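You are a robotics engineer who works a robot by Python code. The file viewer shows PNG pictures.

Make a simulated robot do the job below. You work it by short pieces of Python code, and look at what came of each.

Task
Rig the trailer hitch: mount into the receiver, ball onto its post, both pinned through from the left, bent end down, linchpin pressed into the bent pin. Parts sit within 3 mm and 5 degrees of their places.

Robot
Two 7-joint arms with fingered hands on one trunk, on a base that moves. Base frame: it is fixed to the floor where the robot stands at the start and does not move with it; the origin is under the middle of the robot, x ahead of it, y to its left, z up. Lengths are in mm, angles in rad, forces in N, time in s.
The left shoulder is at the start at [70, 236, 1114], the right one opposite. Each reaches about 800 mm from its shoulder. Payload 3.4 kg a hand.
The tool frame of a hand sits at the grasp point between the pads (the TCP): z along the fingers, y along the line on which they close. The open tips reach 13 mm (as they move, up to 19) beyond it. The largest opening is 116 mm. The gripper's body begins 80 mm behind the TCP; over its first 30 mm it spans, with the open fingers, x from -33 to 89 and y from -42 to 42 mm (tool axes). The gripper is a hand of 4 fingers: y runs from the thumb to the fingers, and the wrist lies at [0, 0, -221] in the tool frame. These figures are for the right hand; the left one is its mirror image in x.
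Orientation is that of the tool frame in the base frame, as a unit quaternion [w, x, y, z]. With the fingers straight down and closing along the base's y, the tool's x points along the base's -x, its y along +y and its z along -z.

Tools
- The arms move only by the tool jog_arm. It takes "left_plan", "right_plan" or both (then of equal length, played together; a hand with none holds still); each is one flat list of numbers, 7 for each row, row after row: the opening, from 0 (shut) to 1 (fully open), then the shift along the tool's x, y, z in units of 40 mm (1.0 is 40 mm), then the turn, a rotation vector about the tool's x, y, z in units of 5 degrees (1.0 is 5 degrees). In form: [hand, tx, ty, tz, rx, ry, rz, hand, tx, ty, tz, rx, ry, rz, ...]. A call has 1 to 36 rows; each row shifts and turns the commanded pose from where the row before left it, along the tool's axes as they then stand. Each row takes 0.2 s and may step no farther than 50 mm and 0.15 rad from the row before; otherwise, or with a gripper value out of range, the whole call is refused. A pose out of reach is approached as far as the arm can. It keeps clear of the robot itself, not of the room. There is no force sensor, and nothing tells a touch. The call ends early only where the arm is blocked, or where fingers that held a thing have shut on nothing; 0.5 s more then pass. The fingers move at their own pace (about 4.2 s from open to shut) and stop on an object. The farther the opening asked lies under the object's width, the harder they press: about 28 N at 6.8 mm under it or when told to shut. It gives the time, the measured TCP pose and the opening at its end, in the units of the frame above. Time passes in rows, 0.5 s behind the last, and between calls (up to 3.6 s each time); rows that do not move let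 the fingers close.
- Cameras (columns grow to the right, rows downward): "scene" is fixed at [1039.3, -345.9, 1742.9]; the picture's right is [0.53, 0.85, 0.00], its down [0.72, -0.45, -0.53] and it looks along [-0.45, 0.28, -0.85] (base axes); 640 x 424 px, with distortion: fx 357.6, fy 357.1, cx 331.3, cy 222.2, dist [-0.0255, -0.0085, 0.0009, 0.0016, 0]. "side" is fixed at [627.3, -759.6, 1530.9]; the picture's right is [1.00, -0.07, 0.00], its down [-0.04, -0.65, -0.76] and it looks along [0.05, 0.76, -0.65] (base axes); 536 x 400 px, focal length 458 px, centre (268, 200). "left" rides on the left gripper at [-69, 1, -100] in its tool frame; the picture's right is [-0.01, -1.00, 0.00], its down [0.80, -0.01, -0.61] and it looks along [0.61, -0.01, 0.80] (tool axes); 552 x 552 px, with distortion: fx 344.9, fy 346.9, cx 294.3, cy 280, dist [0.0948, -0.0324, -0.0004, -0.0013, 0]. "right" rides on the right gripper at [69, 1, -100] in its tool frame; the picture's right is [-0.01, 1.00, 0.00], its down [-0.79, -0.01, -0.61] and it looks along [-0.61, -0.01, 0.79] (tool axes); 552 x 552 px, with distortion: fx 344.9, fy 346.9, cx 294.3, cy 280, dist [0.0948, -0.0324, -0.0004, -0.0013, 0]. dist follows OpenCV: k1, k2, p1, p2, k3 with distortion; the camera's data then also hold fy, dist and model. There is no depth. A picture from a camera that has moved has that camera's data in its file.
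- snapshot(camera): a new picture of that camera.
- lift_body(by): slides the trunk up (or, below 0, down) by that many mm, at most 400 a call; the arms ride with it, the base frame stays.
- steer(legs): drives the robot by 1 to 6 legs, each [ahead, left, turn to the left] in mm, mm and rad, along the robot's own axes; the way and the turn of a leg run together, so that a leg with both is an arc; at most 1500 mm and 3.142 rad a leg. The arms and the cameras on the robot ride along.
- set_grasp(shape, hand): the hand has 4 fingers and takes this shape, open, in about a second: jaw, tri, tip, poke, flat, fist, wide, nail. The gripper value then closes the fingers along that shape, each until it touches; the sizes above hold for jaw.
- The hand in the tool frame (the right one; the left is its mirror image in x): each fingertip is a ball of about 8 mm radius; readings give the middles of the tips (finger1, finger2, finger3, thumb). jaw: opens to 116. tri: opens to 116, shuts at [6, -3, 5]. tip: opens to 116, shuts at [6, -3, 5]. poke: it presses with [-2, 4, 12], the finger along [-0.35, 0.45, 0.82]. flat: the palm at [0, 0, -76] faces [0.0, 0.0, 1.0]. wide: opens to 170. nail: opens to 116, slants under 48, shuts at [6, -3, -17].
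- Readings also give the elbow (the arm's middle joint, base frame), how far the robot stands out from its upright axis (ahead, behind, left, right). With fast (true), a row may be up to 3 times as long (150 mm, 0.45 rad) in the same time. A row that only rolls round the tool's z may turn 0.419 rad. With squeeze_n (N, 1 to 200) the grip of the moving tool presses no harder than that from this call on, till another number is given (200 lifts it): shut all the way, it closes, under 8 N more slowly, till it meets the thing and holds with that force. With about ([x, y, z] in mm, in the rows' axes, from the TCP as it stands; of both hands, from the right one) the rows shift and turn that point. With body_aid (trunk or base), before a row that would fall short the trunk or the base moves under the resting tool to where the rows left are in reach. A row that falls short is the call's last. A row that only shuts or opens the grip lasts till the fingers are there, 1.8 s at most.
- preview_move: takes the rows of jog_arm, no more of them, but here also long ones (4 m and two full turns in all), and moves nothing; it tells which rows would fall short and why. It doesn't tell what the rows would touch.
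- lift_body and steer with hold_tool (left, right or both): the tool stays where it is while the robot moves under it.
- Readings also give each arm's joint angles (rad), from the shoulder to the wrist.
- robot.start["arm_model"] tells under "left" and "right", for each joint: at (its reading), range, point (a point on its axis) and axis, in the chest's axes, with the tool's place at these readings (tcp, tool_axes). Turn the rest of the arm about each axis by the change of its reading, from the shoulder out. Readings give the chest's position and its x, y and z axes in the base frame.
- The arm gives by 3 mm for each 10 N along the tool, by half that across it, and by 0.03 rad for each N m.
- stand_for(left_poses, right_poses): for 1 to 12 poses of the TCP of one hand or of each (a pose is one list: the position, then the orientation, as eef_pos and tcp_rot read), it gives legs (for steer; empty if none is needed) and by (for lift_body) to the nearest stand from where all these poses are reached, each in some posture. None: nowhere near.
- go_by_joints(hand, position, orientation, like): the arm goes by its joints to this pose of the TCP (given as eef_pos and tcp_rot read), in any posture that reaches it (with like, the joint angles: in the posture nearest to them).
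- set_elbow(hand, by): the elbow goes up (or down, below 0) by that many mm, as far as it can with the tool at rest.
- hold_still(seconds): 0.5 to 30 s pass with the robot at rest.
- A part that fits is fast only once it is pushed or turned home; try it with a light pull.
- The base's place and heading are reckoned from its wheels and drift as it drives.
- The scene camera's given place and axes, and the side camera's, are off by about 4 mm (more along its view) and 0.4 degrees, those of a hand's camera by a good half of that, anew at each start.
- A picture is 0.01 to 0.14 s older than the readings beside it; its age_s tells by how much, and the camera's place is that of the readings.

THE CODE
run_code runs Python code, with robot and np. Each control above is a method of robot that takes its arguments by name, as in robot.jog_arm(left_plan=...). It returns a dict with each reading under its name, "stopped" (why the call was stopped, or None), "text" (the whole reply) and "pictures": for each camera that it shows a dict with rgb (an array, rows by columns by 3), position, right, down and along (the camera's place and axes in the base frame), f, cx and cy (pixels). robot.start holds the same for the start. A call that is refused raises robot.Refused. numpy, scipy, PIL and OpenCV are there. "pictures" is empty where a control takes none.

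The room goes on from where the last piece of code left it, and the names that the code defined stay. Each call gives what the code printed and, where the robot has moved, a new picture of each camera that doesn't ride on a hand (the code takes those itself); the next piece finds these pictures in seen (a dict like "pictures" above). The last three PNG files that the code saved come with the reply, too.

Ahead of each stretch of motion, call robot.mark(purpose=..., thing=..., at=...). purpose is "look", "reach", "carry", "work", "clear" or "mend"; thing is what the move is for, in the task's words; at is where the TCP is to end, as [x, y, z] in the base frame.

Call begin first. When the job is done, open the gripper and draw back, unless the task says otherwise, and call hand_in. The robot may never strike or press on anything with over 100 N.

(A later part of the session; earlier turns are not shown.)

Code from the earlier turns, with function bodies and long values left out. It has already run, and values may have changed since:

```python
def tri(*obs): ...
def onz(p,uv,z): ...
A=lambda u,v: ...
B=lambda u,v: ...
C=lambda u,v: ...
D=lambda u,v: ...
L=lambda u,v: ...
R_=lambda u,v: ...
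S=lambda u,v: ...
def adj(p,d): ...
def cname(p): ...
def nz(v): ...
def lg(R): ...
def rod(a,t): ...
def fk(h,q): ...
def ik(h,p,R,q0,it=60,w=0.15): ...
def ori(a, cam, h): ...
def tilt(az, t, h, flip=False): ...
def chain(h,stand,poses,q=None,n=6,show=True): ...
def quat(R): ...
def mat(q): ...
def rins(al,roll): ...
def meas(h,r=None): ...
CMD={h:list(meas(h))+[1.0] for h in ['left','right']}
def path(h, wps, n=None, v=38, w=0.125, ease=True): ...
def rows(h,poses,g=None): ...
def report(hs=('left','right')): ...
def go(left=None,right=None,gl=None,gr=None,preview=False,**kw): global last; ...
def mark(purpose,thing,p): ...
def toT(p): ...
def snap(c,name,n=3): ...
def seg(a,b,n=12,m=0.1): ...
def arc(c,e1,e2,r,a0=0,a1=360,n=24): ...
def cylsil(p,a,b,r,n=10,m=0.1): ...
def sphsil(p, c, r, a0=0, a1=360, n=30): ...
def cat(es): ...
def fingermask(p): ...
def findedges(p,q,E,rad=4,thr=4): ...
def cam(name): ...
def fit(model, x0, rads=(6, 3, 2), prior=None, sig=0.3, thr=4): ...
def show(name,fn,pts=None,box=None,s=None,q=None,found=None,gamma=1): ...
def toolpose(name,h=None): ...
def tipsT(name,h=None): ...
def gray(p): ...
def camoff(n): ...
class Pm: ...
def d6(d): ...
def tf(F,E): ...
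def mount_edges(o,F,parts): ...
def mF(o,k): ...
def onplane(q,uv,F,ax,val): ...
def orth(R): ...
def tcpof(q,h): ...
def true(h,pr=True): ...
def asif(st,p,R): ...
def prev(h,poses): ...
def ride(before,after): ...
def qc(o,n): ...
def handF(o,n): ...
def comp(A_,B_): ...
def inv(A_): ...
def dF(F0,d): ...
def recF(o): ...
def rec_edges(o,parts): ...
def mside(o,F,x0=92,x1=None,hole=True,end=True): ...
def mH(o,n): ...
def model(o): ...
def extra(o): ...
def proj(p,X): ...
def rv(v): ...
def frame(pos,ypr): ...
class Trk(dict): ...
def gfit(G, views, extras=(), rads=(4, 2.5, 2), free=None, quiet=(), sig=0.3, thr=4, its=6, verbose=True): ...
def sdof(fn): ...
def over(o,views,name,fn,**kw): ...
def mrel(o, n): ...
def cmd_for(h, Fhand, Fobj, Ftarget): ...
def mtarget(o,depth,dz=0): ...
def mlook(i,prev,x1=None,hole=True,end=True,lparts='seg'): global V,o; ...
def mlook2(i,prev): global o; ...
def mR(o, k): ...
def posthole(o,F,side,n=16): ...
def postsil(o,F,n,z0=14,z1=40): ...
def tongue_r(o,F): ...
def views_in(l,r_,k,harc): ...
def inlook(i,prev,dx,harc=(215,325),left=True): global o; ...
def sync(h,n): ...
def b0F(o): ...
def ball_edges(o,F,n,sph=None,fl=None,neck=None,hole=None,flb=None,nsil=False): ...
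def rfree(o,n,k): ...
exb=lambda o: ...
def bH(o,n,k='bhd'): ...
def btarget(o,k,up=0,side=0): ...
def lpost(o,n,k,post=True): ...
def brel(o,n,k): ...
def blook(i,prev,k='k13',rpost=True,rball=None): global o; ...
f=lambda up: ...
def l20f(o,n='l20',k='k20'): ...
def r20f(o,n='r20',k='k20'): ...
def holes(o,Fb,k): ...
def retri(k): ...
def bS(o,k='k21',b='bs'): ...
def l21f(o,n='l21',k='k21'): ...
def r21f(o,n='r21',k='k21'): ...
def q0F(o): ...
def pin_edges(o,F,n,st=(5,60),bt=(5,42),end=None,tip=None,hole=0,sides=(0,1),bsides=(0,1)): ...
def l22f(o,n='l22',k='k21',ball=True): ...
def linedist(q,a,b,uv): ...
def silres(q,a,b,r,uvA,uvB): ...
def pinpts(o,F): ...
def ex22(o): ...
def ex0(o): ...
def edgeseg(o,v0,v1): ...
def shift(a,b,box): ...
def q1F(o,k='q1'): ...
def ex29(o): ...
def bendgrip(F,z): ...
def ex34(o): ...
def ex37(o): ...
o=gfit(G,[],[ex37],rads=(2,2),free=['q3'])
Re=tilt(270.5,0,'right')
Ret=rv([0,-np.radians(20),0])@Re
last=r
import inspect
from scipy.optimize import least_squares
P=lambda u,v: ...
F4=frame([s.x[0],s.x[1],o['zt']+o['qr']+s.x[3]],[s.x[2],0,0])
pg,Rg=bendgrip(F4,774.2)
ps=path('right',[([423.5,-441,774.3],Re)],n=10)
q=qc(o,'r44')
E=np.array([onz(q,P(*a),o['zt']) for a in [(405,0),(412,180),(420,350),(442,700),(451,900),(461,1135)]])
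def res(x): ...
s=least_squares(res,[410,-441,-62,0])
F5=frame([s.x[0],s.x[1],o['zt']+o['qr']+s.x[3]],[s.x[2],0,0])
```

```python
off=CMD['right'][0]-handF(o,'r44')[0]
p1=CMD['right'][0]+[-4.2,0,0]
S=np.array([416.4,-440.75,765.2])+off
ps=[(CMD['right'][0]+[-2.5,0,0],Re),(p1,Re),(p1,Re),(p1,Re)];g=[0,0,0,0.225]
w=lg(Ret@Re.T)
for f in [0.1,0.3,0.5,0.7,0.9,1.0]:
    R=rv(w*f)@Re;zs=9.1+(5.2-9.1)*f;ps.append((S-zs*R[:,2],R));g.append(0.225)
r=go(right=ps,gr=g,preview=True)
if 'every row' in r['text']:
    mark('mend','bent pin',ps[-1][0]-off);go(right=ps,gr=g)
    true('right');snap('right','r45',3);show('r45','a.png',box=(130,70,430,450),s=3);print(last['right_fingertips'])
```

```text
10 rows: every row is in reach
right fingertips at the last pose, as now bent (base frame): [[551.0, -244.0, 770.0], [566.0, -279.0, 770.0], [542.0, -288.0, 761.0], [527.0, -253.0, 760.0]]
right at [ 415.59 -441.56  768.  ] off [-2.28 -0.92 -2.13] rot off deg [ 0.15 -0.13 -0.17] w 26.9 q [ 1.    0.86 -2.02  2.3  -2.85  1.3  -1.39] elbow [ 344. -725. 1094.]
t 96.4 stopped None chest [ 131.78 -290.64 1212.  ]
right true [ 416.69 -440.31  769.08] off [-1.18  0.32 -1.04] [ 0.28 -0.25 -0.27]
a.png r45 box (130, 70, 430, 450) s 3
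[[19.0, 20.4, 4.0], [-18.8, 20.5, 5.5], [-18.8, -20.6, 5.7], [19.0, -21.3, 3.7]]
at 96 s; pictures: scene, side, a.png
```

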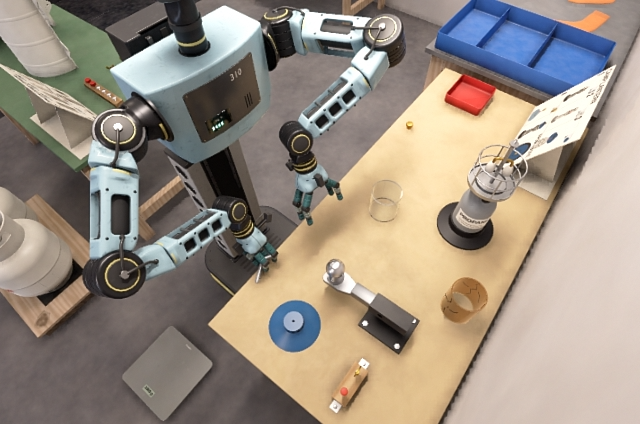

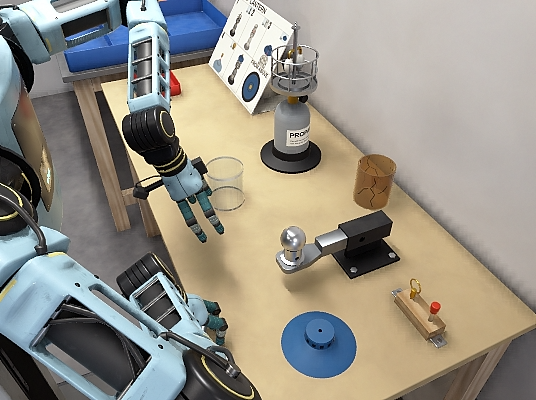

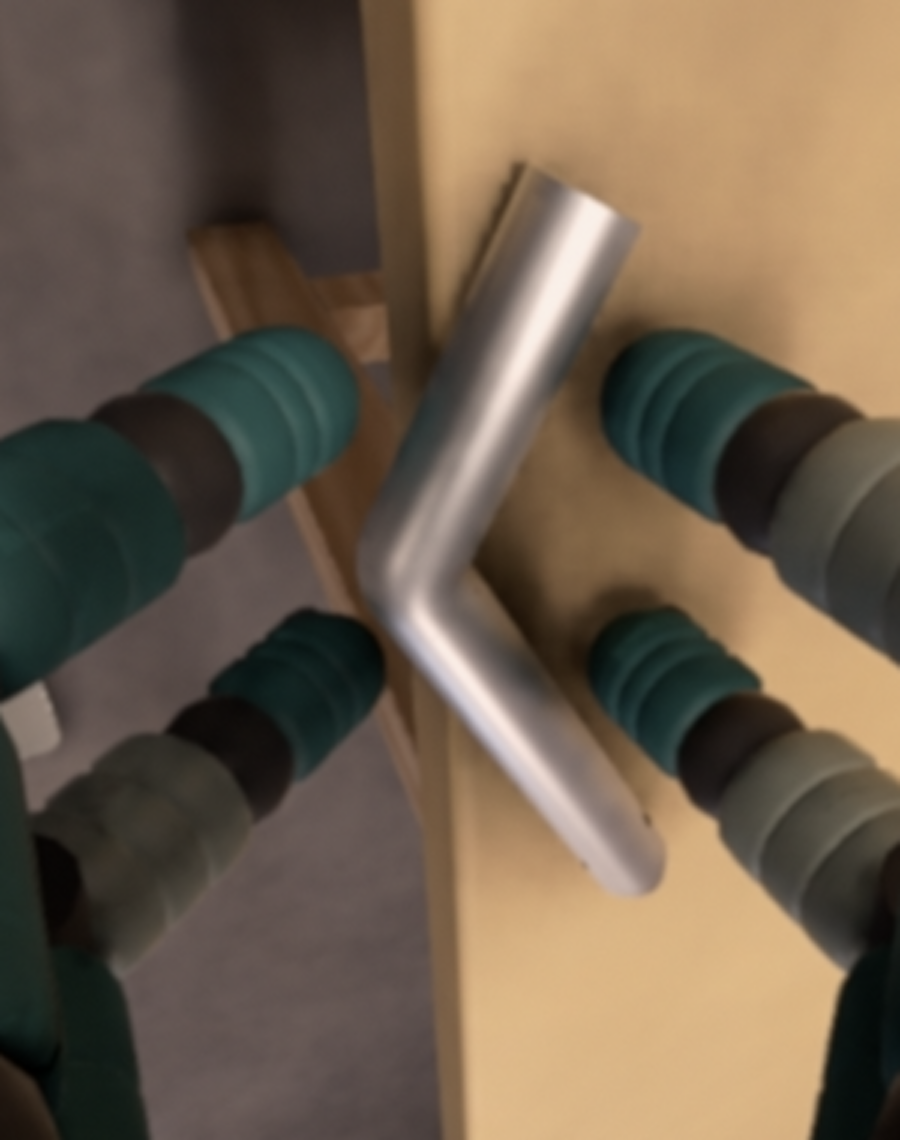

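```python
q=qc(o,'r45')
def res(x):
    F=frame([x[0],x[1],o['zt']+o['qr']+x[3]],[x[2],0,0]);p=pinpts(o,F)
    return np.r_[silres(q,p['bend'],p['end'],o['qr'],[P(526,165),P(468,298),P(400,445),P(366,522)],[P(638,228),P(580,345),P(472,560)]),
      silres(q,p['bend'],p['tip'],o['qr'],[P(476,568),P(560,692),P(640,808)],[P(385,628),P(445,700),P(590,868)]),(proj(q,p['end'][None])[0]-P(582,195))*.7,x[3]/1.5]
s=least_squares(res,[410,-441,-62,0]);print(s.x,s.fun.round(1))
F6=frame([s.x[0],s.x[1],o['zt']+o['qr']+s.x[3]],[s.x[2],0,0]);H=handF(o,'r45')
E=np.array([onz(q,P(*a),o['zt']+s.x[3]) for a in [(413,0),(421,180),(430,330),(449,730),(457,900),(467,1135)]]);print(E)
S6=bendgrip(F6,F6[0][2])[0];print('station',S6,'in hand',H[1].T@(S6-H[0]),{k:H[1].T@(v-H[0]) for k,v in pinpts(o,F6).items()})
show('r45','a.png',np.vstack([pin_edges(o,F6,'r45',end=(0,360),tip=(0,360),hole=1)[0],E]),box=(130,70,430,450),s=3,q=q)
tips=np.array([[19,21,4.7],[-19,21,4.7],[-19,-21,4.7],[19,-21,4.7]])
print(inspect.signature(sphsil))
show('r45','b.png',np.vstack([sphsil(q,H[0]+H[1]@t,8,0,360,24)[0] for t in tips]),box=(130,70,430,450),s=3,q=q)
```

```text
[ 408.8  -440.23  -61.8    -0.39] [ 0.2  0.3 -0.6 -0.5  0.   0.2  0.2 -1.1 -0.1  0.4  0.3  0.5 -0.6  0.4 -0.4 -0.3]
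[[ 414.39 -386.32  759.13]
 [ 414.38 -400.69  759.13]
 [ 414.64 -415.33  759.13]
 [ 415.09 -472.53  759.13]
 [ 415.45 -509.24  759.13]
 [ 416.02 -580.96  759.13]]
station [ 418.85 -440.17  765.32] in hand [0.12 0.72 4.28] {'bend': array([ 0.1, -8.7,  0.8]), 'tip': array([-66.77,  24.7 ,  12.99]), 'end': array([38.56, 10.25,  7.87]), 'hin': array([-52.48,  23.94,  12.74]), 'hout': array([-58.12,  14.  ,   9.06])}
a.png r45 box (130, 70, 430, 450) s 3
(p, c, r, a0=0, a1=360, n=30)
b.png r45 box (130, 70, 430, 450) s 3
at 96 s; pictures: a.png, b.png
```

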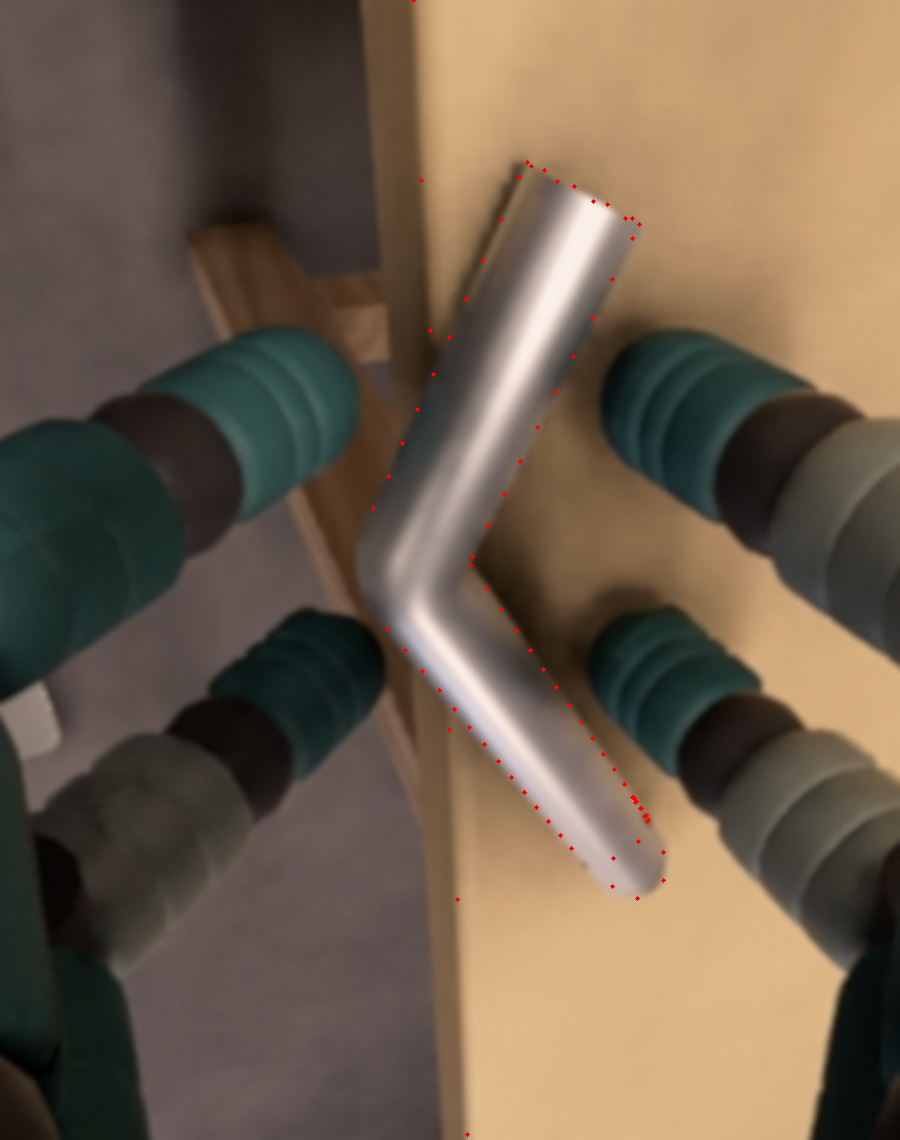

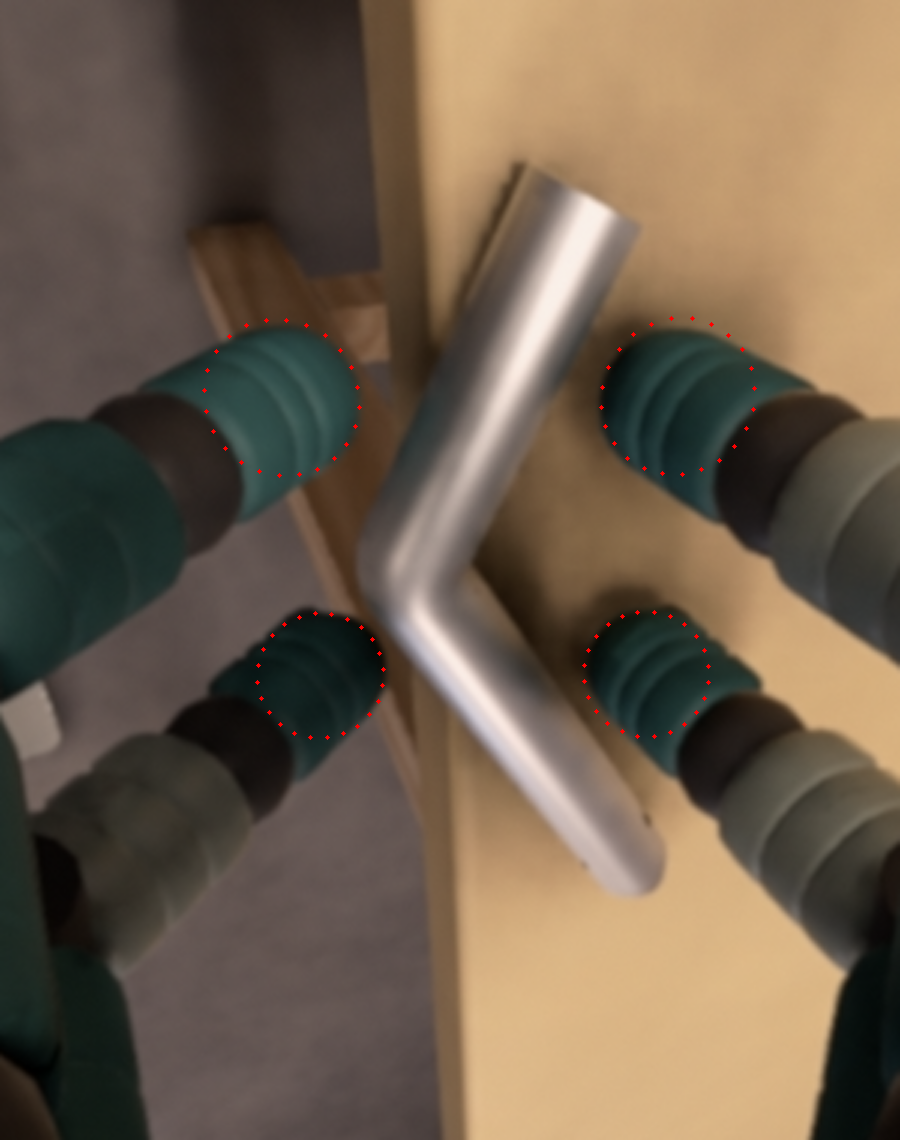

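```python
p1=CMD['right'][0]+Ret@np.array([0,0.4,1.3])
mark('reach','bent pin',p1)
go(right=[(p1,Ret)]*3,gr=[0.18,0,0],squeeze_n=8)
true('right');snap('right','r46',3);show('r46','a.png',box=(130,70,430,450),s=3);print(last['right_fingertips'])
```

```text
right at [ 416.07 -441.42  769.1 ] off [-2.62 -0.79  0.06] rot off deg [ 0.04  0.23 -0.12] w 8.0 q [ 1.    0.85 -2.02  2.29 -2.84  1.3  -1.39] elbow [ 344. -723. 1095.]
t 98.5 stopped None chest [ 129.6  -289.92 1211.5 ]
right true [ 414.75 -439.38  769.22] off [-3.94  1.25  0.18] [-0.05  0.19 -0.23]
a.png r46 box (130, 70, 430, 450) s 3
[[19.4, 3.5, 1.8], [-19.0, 5.1, 2.0], [-19.3, -8.1, 2.7], [18.9, -8.4, 3.1]]
at 98 s; pictures: scene, side, a.png
```

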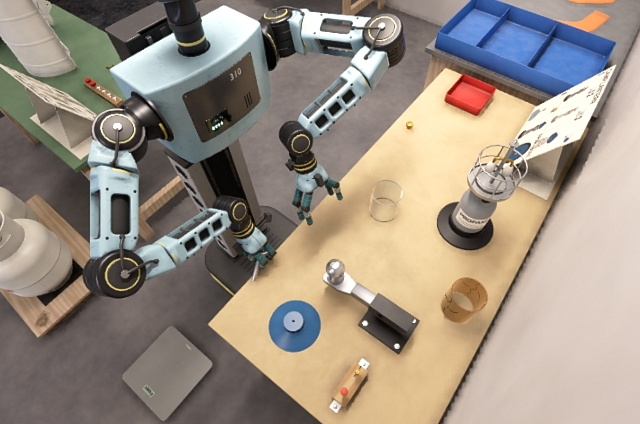

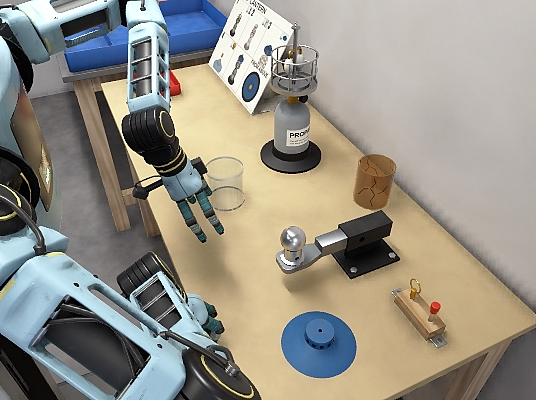

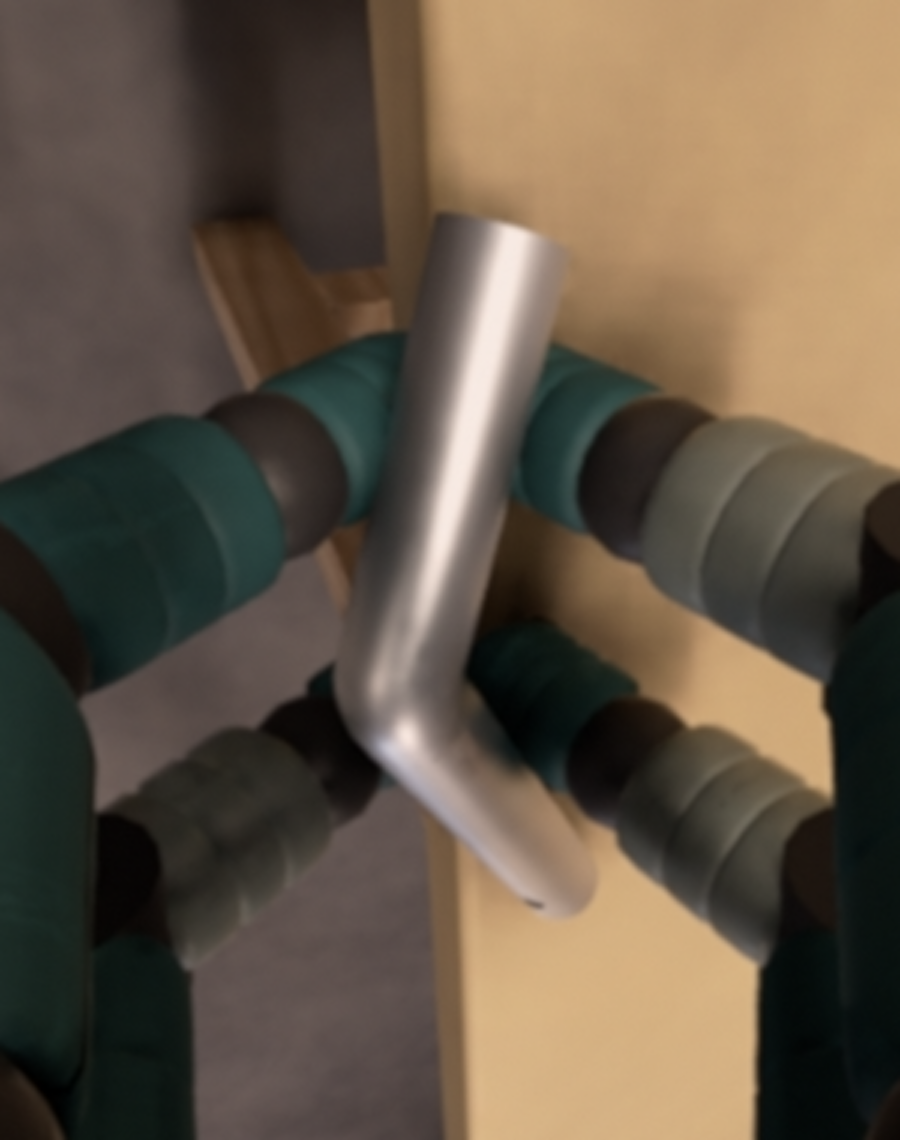

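```python
q=qc(o,'r46');H=handF(o,'r46')
def F6d(x,F0): return (F0[0]+x[:3],rv(np.radians(x[3:6]))@F0[1])
def res(x):
    F=F6d(x,F6);p=pinpts(o,F)
    return np.r_[silres(q,p['bend'],p['end'],o['qr'],[P(437,215),P(408,335),P(368,520),P(338,660)],[P(571,252),P(549,345),P(507,510),P(468,675)]),
      silres(q,p['bend'],p['tip'],o['qr'],[P(472,688),P(560,805),P(590,850)],[P(362,755),P(430,820),P(535,908)]),(proj(q,p['end'][None])[0]-P(504,234))*.7,(proj(q,p['hout'][None])[0]-P(534,901))*.7]
s=least_squares(res,[0,0,15,0,30,0]);print(s.x,s.fun.round(1))
F7=F6d(s.x,F6);pp=pinpts(o,F7);print(pp);print({k:(H[1].T@(v-H[0])).round(1) for k,v in pp.items()})
show('r46','a.png',pin_edges(o,F7,'r46',end=(0,360),tip=(0,360),hole=-1)[0],box=(130,70,430,450),s=3,q=q)
snap('scene','s_31',4);show('s_31','b.png',box=(225,225,305,300),s=12)
snap('left','l31',3);show('l31','c.png',s=2)
print(last['text'])
```

```text
[-9.25  0.87 21.56 -0.43 35.3   1.61] [ 1.1 -0.2 -0.4 -0.2 -0.6 -0.2 -0.4  0.4 -1.1 -0.7  0.5  0.2  1.3 -0.1 -0.1 -0.1 -0.3  0.6]
{'bend': array([ 399.56, -439.36,  786.88]), 'tip': array([ 430.65, -505.22,  766.1 ]), 'end': array([ 414.85, -400.37,  775.32]), 'hin': array([ 429.56, -490.96,  766.61]), 'hout': array([ 421.09, -496.89,  772.72])}
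{'bend': array([  0. ,  -8.3, -21.8]), 'tip': array([-65.9,  13.6,   8.5]), 'end': array([39. ,  2.4, -5.8]), 'hin': array([-51.6,  12.8,   7.6]), 'hout': array([-57.5,   6.8,  -1. ])}
a.png r46 box (130, 70, 430, 450) s 3
b.png s_31 box (225, 225, 305, 300) s 12
c.png l31 box (0, 0, 552, 552) s 2
time: 98.5
left_eef_pos: [549.4, -70.6, 911.2]
left_tcp_rot: [-0.019, 0.979, 0.109, 0.172]
left_gripper_width: 99.9
left_shape: jaw
left_fingertips: [[-19.1, 58.0, 4.6], [18.9, 57.4, 5.1], [18.6, -57.8, 4.9], [-19.2, -58.1, 4.9]]
left_joint angles: [1.766, 0.407, -2.065, 2.269, -2.066, 1.225, -2.827]
left_elbow: [429.7, 184.7, 1251.7]
right_eef_pos: [545.7, -264.9, 769.1]
right_tcp_rot: [0.098, 0.557, 0.813, 0.141]
right_gripper_width: 8.0
right_shape: jaw
right_fingertips: [[19.4, 3.5, 1.8], [-19.0, 5.1, 2.0], [-19.3, -8.1, 2.7], [18.9, -8.4, 3.1]]
right_joint angles: [1.002, 0.853, -2.018, 2.293, -2.838, 1.3, -1.393]
right_elbow: [578.6, -554.1, 1095.4]
right joints allow a turn about the tool's z of: [4.363, -2.094]
trunk travel left (down, up): [-719.0, 221.0]
robot x, y, heading: [220.0, -224.9, 0.319]
stands out: [394.0, 263.0, 390.0, 496.0]
chest position: [224.1, -225.0, 1211.5]
chest axes: [[0.9477, 0.319, -0.0013], [-0.319, 0.9477, 0.0004], [0.0013, 0.0, 1.0]]
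at 98 s; pictures: a.png, b.png, c.png
```

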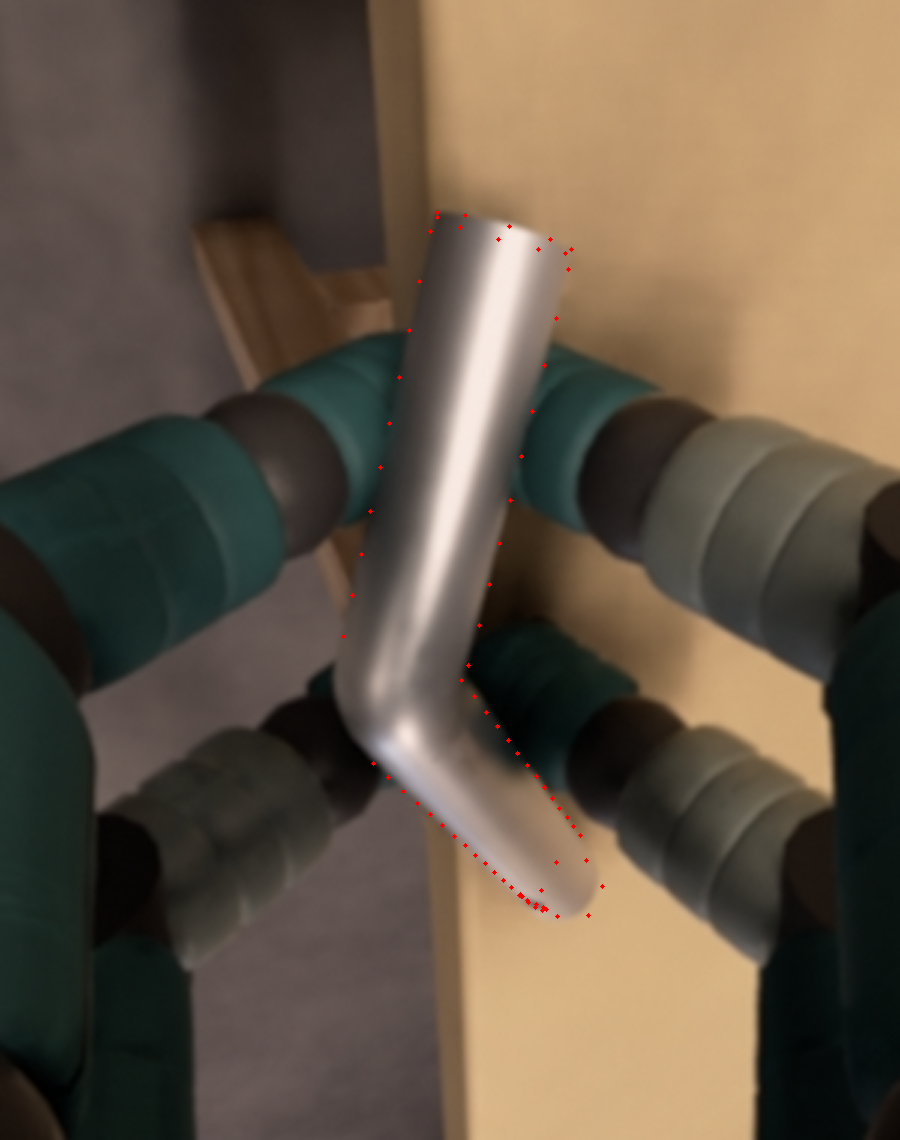

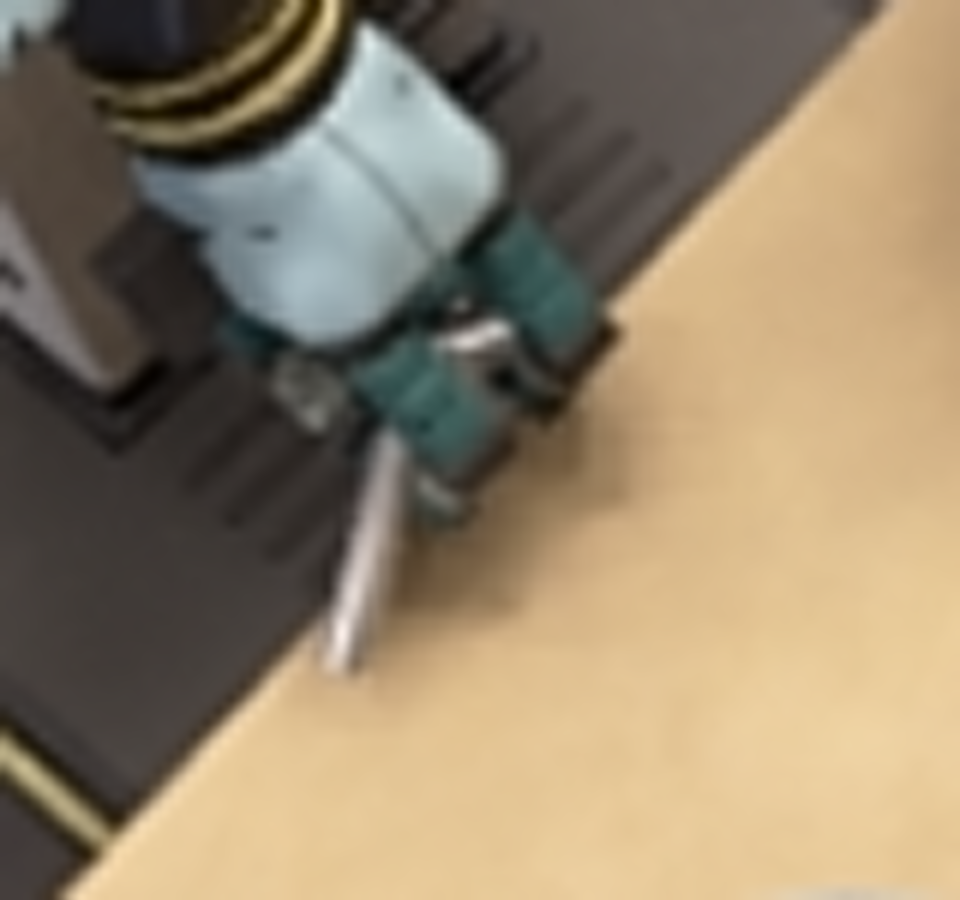

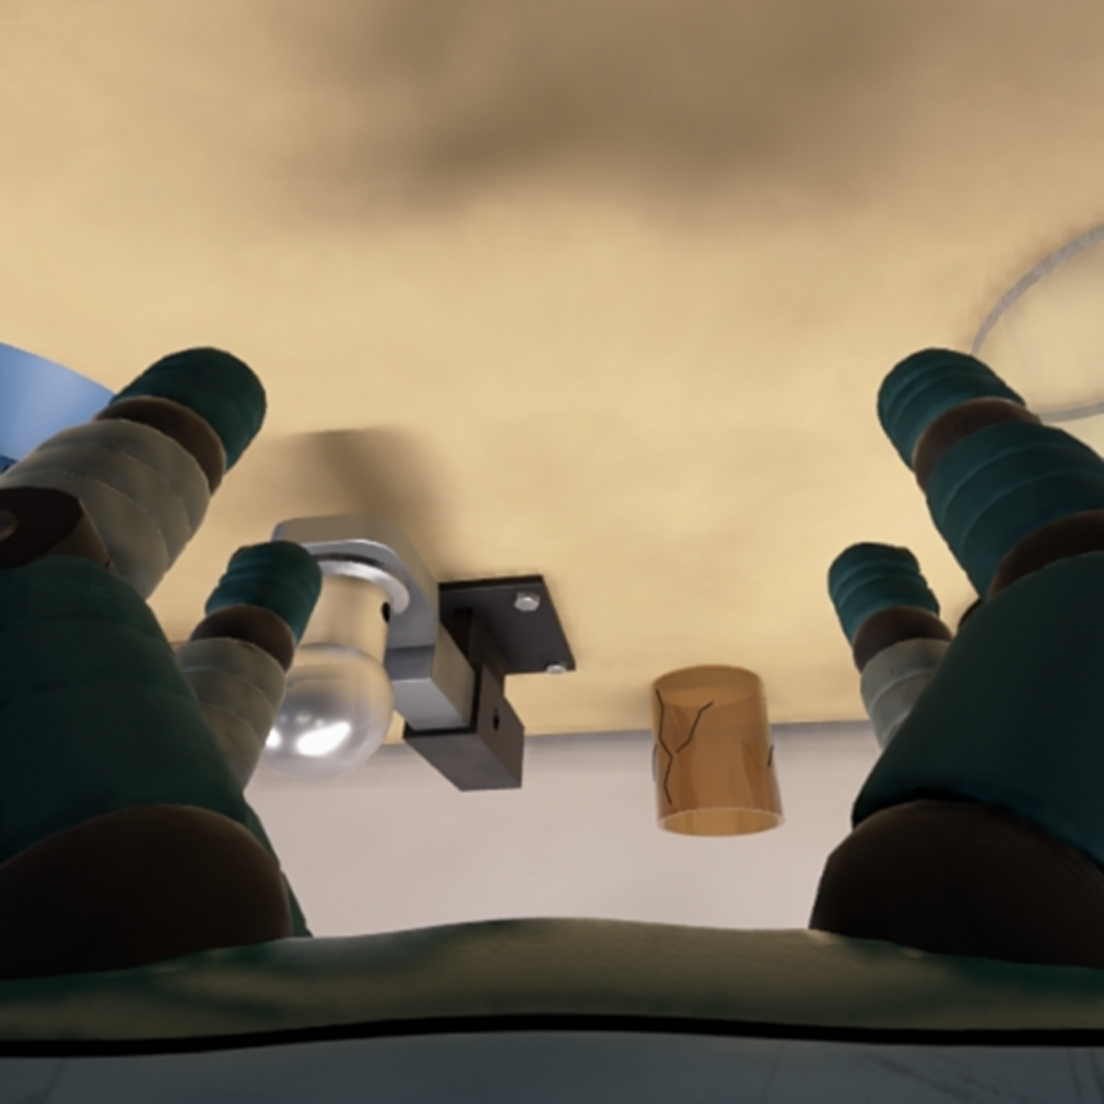

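```python
Rq=tilt(270.5,9,'right');dP=Rq@Re.T
c0=CMD['right'][0].copy()
ps=[(c0+[0,0,4],Ret),(c0+[1,0,9],rv(lg(dP)*0.3)@Ret),(c0+[3,0,13],rv(lg(dP)*0.7)@Ret),(c0+[7,0,15],dP@Ret)]
R1=dP@Ret;w=lg(Rq@R1.T);pa=ps[-1][0];pb=np.array([468,c0[1],782.])
for f in [0.12,0.26,0.42,0.58,0.74,0.87,0.96,1.0]: ps.append((pa+(pb-pa)*f,rv(w*f)@R1))
r=go(right=ps,gr=0,preview=True)
if 'every row' in r['text']:
    mark('carry','bent pin',pb);go(right=ps,gr=0)
    true('right');snap('right','r47',3);show('r47','a.png',box=(130,70,430,450),s=3);print(last['right_fingertips'])
```

```text
12 rows: every row is in reach
right fingertips at the last pose, as now bent (base frame): [[589.0, -230.0, 776.0], [604.0, -264.0, 782.0], [592.0, -269.0, 781.0], [577.0, -235.0, 775.0]]
right at [ 465.9  -442.59  780.5 ] off [-2.1  -1.96 -1.5 ] rot off deg [ 0.06 -0.14 -0.04] w 0.0 q [ 1.11  0.67 -1.8   1.98 -2.16  1.42 -1.74] elbow [ 387. -684. 1104.]
t 101.3 stopped None chest [ 132.55 -290.29 1212.1 ]
right true [ 465.52 -441.03  780.31] off [-2.48 -0.4  -1.69] [-0.09 -0.36 -0.04]
a.png r47 box (130, 70, 430, 450) s 3
[[19.0, 4.8, 3.8], [-19.7, 3.6, 3.3], [-18.9, -6.6, 4.4], [18.3, -6.4, 3.5]]
at 101 s; pictures: scene, side, a.png
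```

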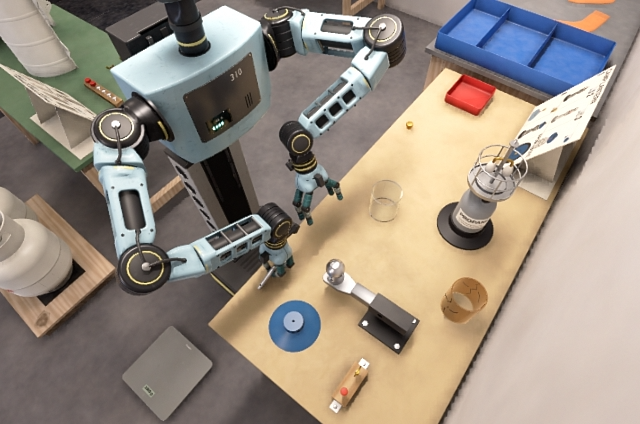

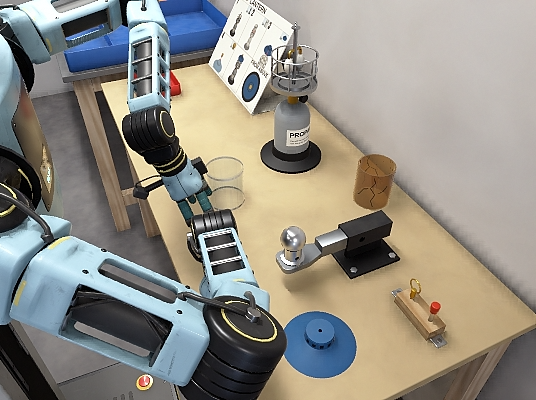

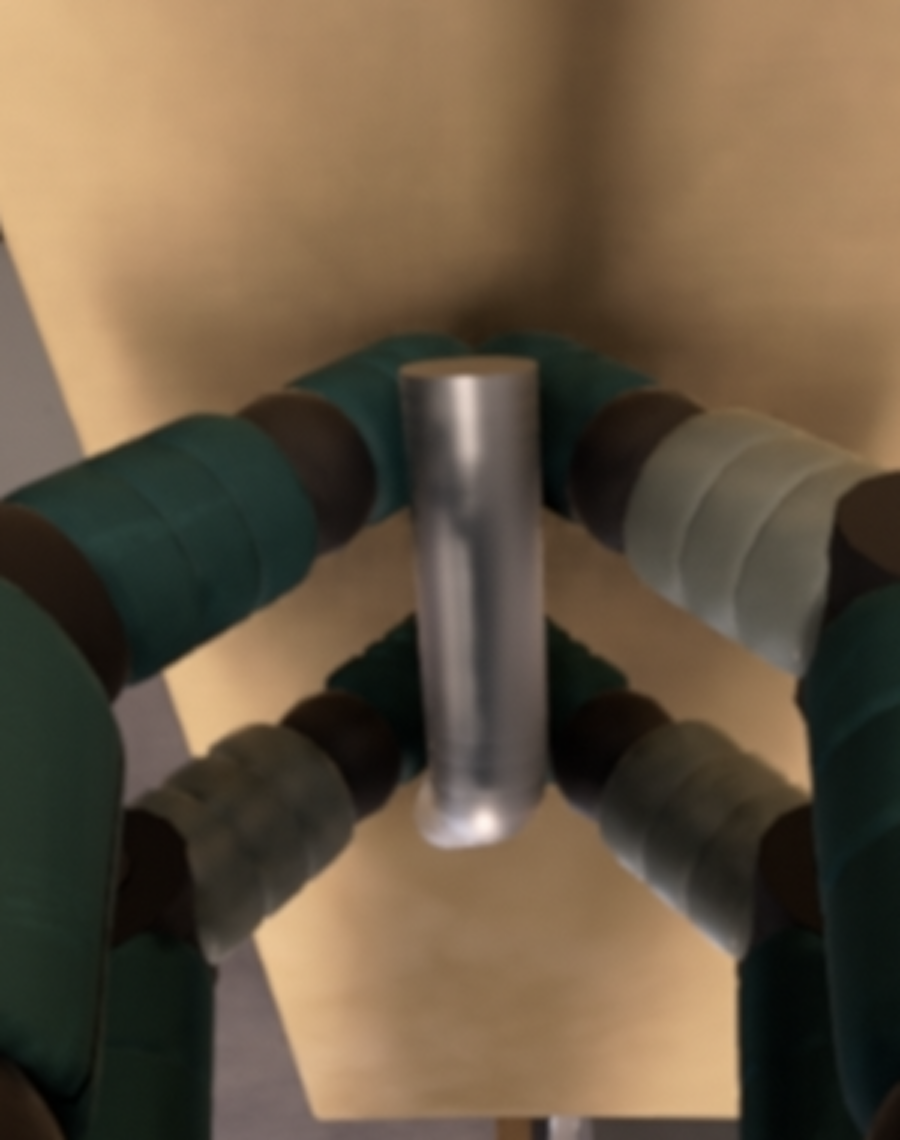

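```python
q=qc(o,'r47');H=handF(o,'r47')
show('r47','c.png',box=(245,170,335,365),s=6,gamma=0.7)
def res(x):
    F=F6d(x,F7);p=pinpts(o,F);sl=F[1][2,0]
    return np.r_[silres(q,p['bend'],p['end'],o['qr'],[P(400,372),P(411,520),P(418,630),P(428,750)],[P(538,367),P(543,500),P(547,630),P(549,760)]),
      (proj(q,p['end'][None])[0]-P(469,366))*.7,(proj(q,p['tip'][None])[0]-P(449,815))*.3,(p['tip'][2]-o['zt']-5.0)/1.0]
s=least_squares(res,[66,-10,15,20,60,0]);print(s.x,s.fun.round(1))
F8=F6d(s.x,F7);pp=pinpts(o,F8);print(pp);print({k:(H[1].T@(v-H[0])).round(1) for k,v in pp.items()});print(F8[1])
show('r47','a.png',pin_edges(o,F8,'r47',end=(0,360),tip=(0,360),hole=-1)[0],box=(130,70,430,450),s=3,q=q)
snap('scene','s_32',4);show('s_32','b.png',pin_edges(o,F8,'s_32',st=(5,75))[0],box=(235,225,315,300),s=12,q=qc(o,'s_32'))
```

```text
c.png r47 box (245, 170, 335, 365) s 6
[ 66.82 -10.43  17.45   3.29  63.03  -0.64] [ 0.3  0.1 -0.4 -0.1 -0.5  0.2  0.4 -0.   0.  -0.   0.   0.1  0. ]
{'bend': array([ 466.38, -449.79,  804.32]), 'tip': array([ 459.52, -513.86,  764.53]), 'end': array([ 464.49, -409.96,  787.07]), 'hin': array([ 460.01, -499.67,  766.32]), 'hout': array([ 461.38, -506.07,  776.38])}
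{'bend': array([-12.5,   0.9, -22.3]), 'tip': array([-69.4,  -6.7,  27.1]), 'end': array([ 29.6,  -0.7, -11.6]), 'hin': array([-55.7,  -6.1,  23. ]), 'hout': array([-63.6,  -4.7,  14.1])}
[[-0.09 -0.11  0.99]
 [-0.85  0.53 -0.02]
 [-0.53 -0.84 -0.14]]
a.png r47 box (130, 70, 430, 450) s 3
b.png s_32 box (235, 225, 315, 300) s 12
at 101 s; pictures: c.png, a.png, b.png
```

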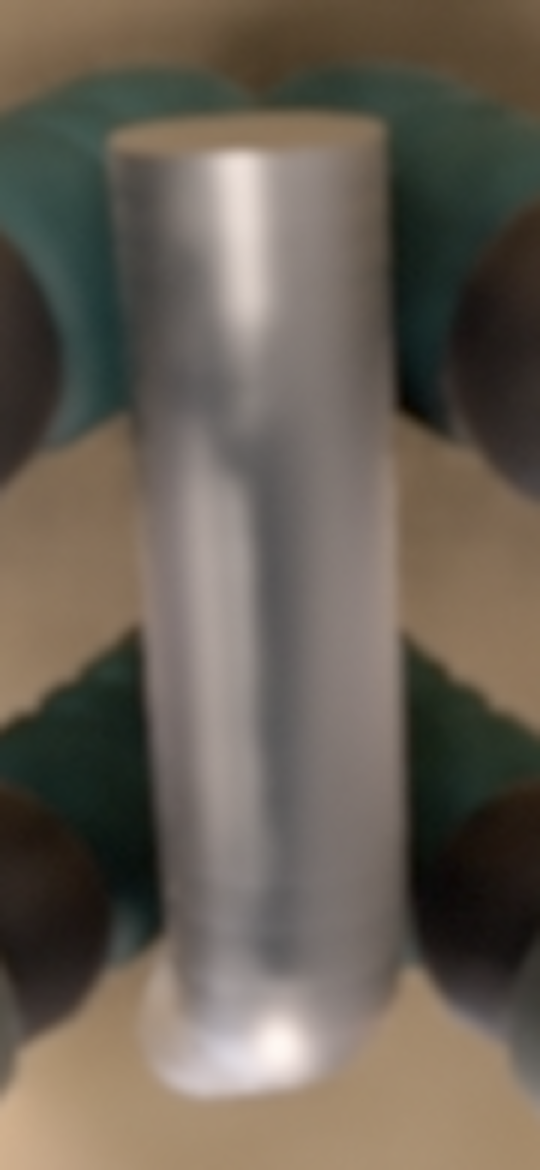

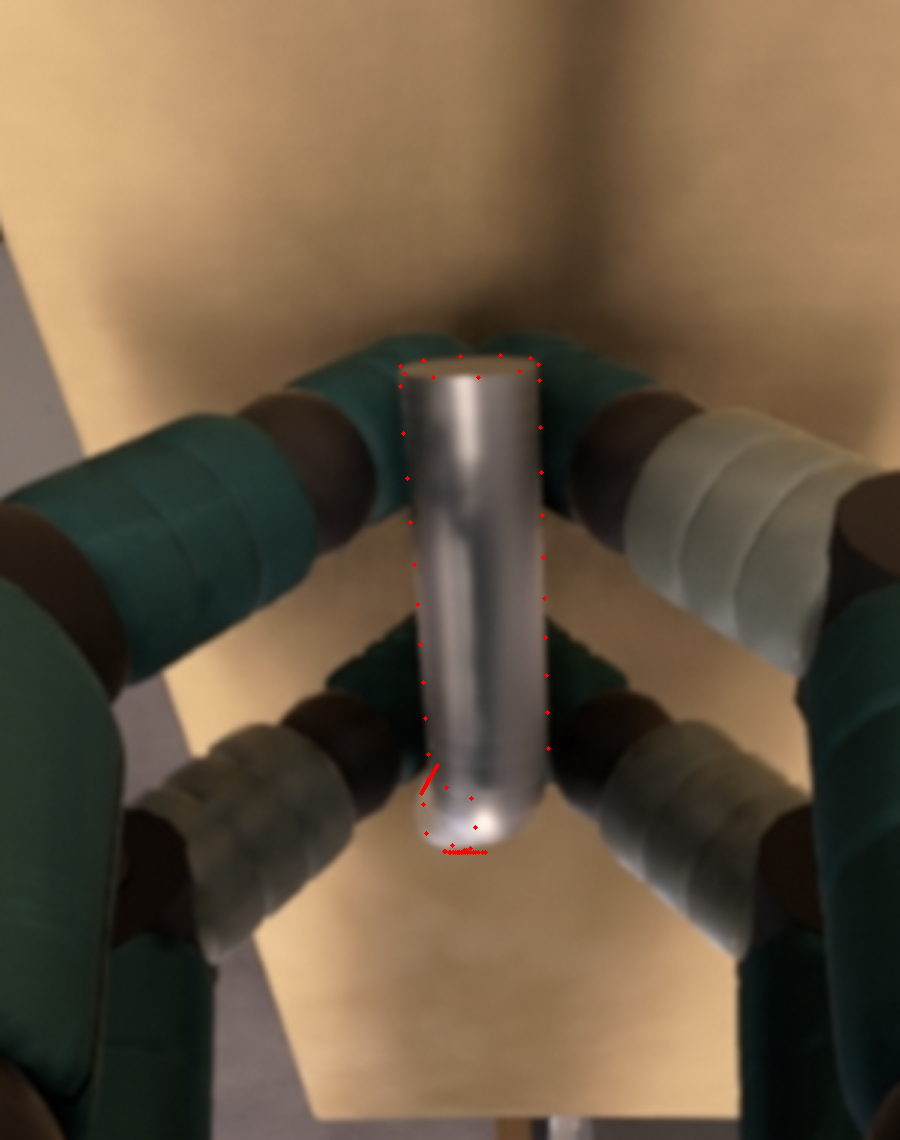

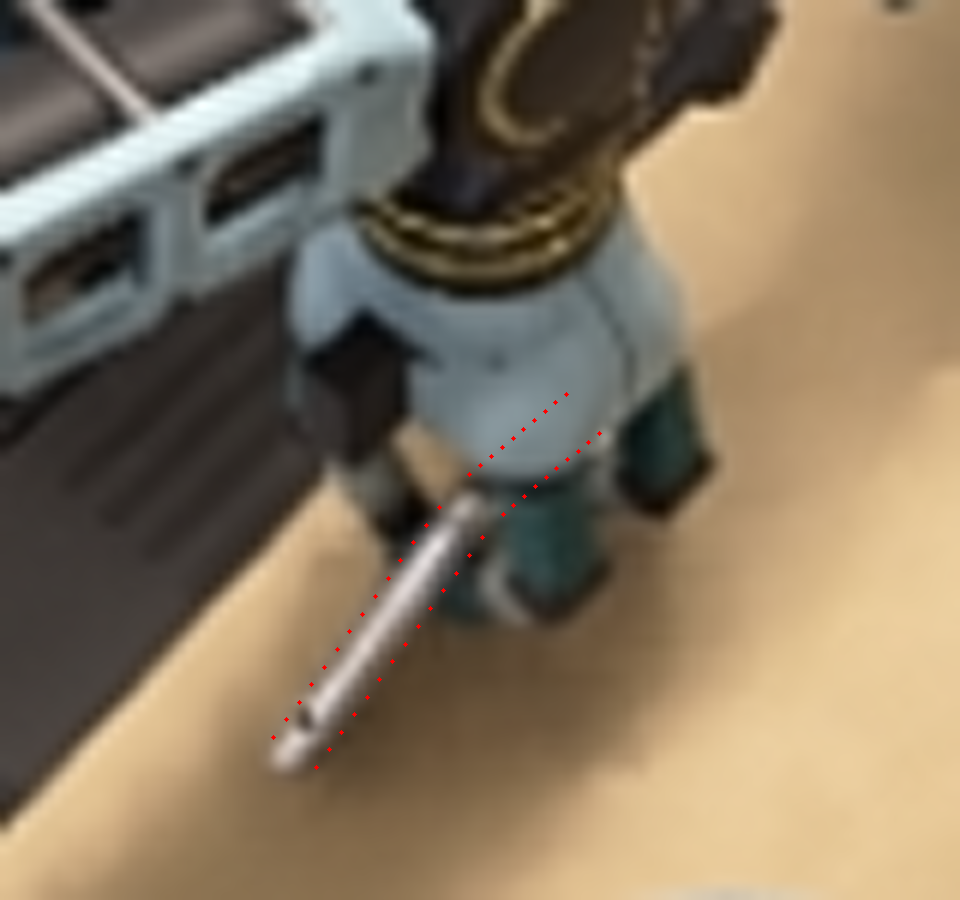

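```python
c0=CMD['right'][0].copy();d=np.array([-5.8,0,-3.2])
mark('mend','bent pin',c0+d)
go(right=[(c0+d*.5,Rq),(c0+d,Rq),(c0+d,Rq),(c0+d,Rq)],gr=[0,0,0,0.115])
true('right');snap('right','r48',3);show('r48','a.png',box=(130,70,430,450),s=3);print(last['right_fingertips'])
snap('scene','s_33',4);show('s_33','b.png',box=(235,225,315,300),s=12)
```

```text
right at [ 459.13 -443.23  778.4 ] off [-3.07 -2.6  -0.4 ] rot off deg [ 0.04 -0.3  -0.03] w 12.8 q [ 1.11  0.68 -1.81  2.   -2.18  1.42 -1.73] elbow [ 385. -686. 1102.]
t 103.0 stopped None chest [ 132.52 -290.38 1212.1 ]
right true [ 458.04 -440.99  777.08] off [-4.16 -0.36 -1.72] [ 0.06 -0.32 -0.08]
a.png r48 box (130, 70, 430, 450) s 3
[[18.6, 15.2, 5.2], [-19.2, 15.8, 5.1], [-18.8, -15.3, 5.1], [18.8, -15.3, 4.8]]
b.png s_33 box (235, 225, 315, 300) s 12
at 103 s; pictures: scene, side, a.png, b.png
```

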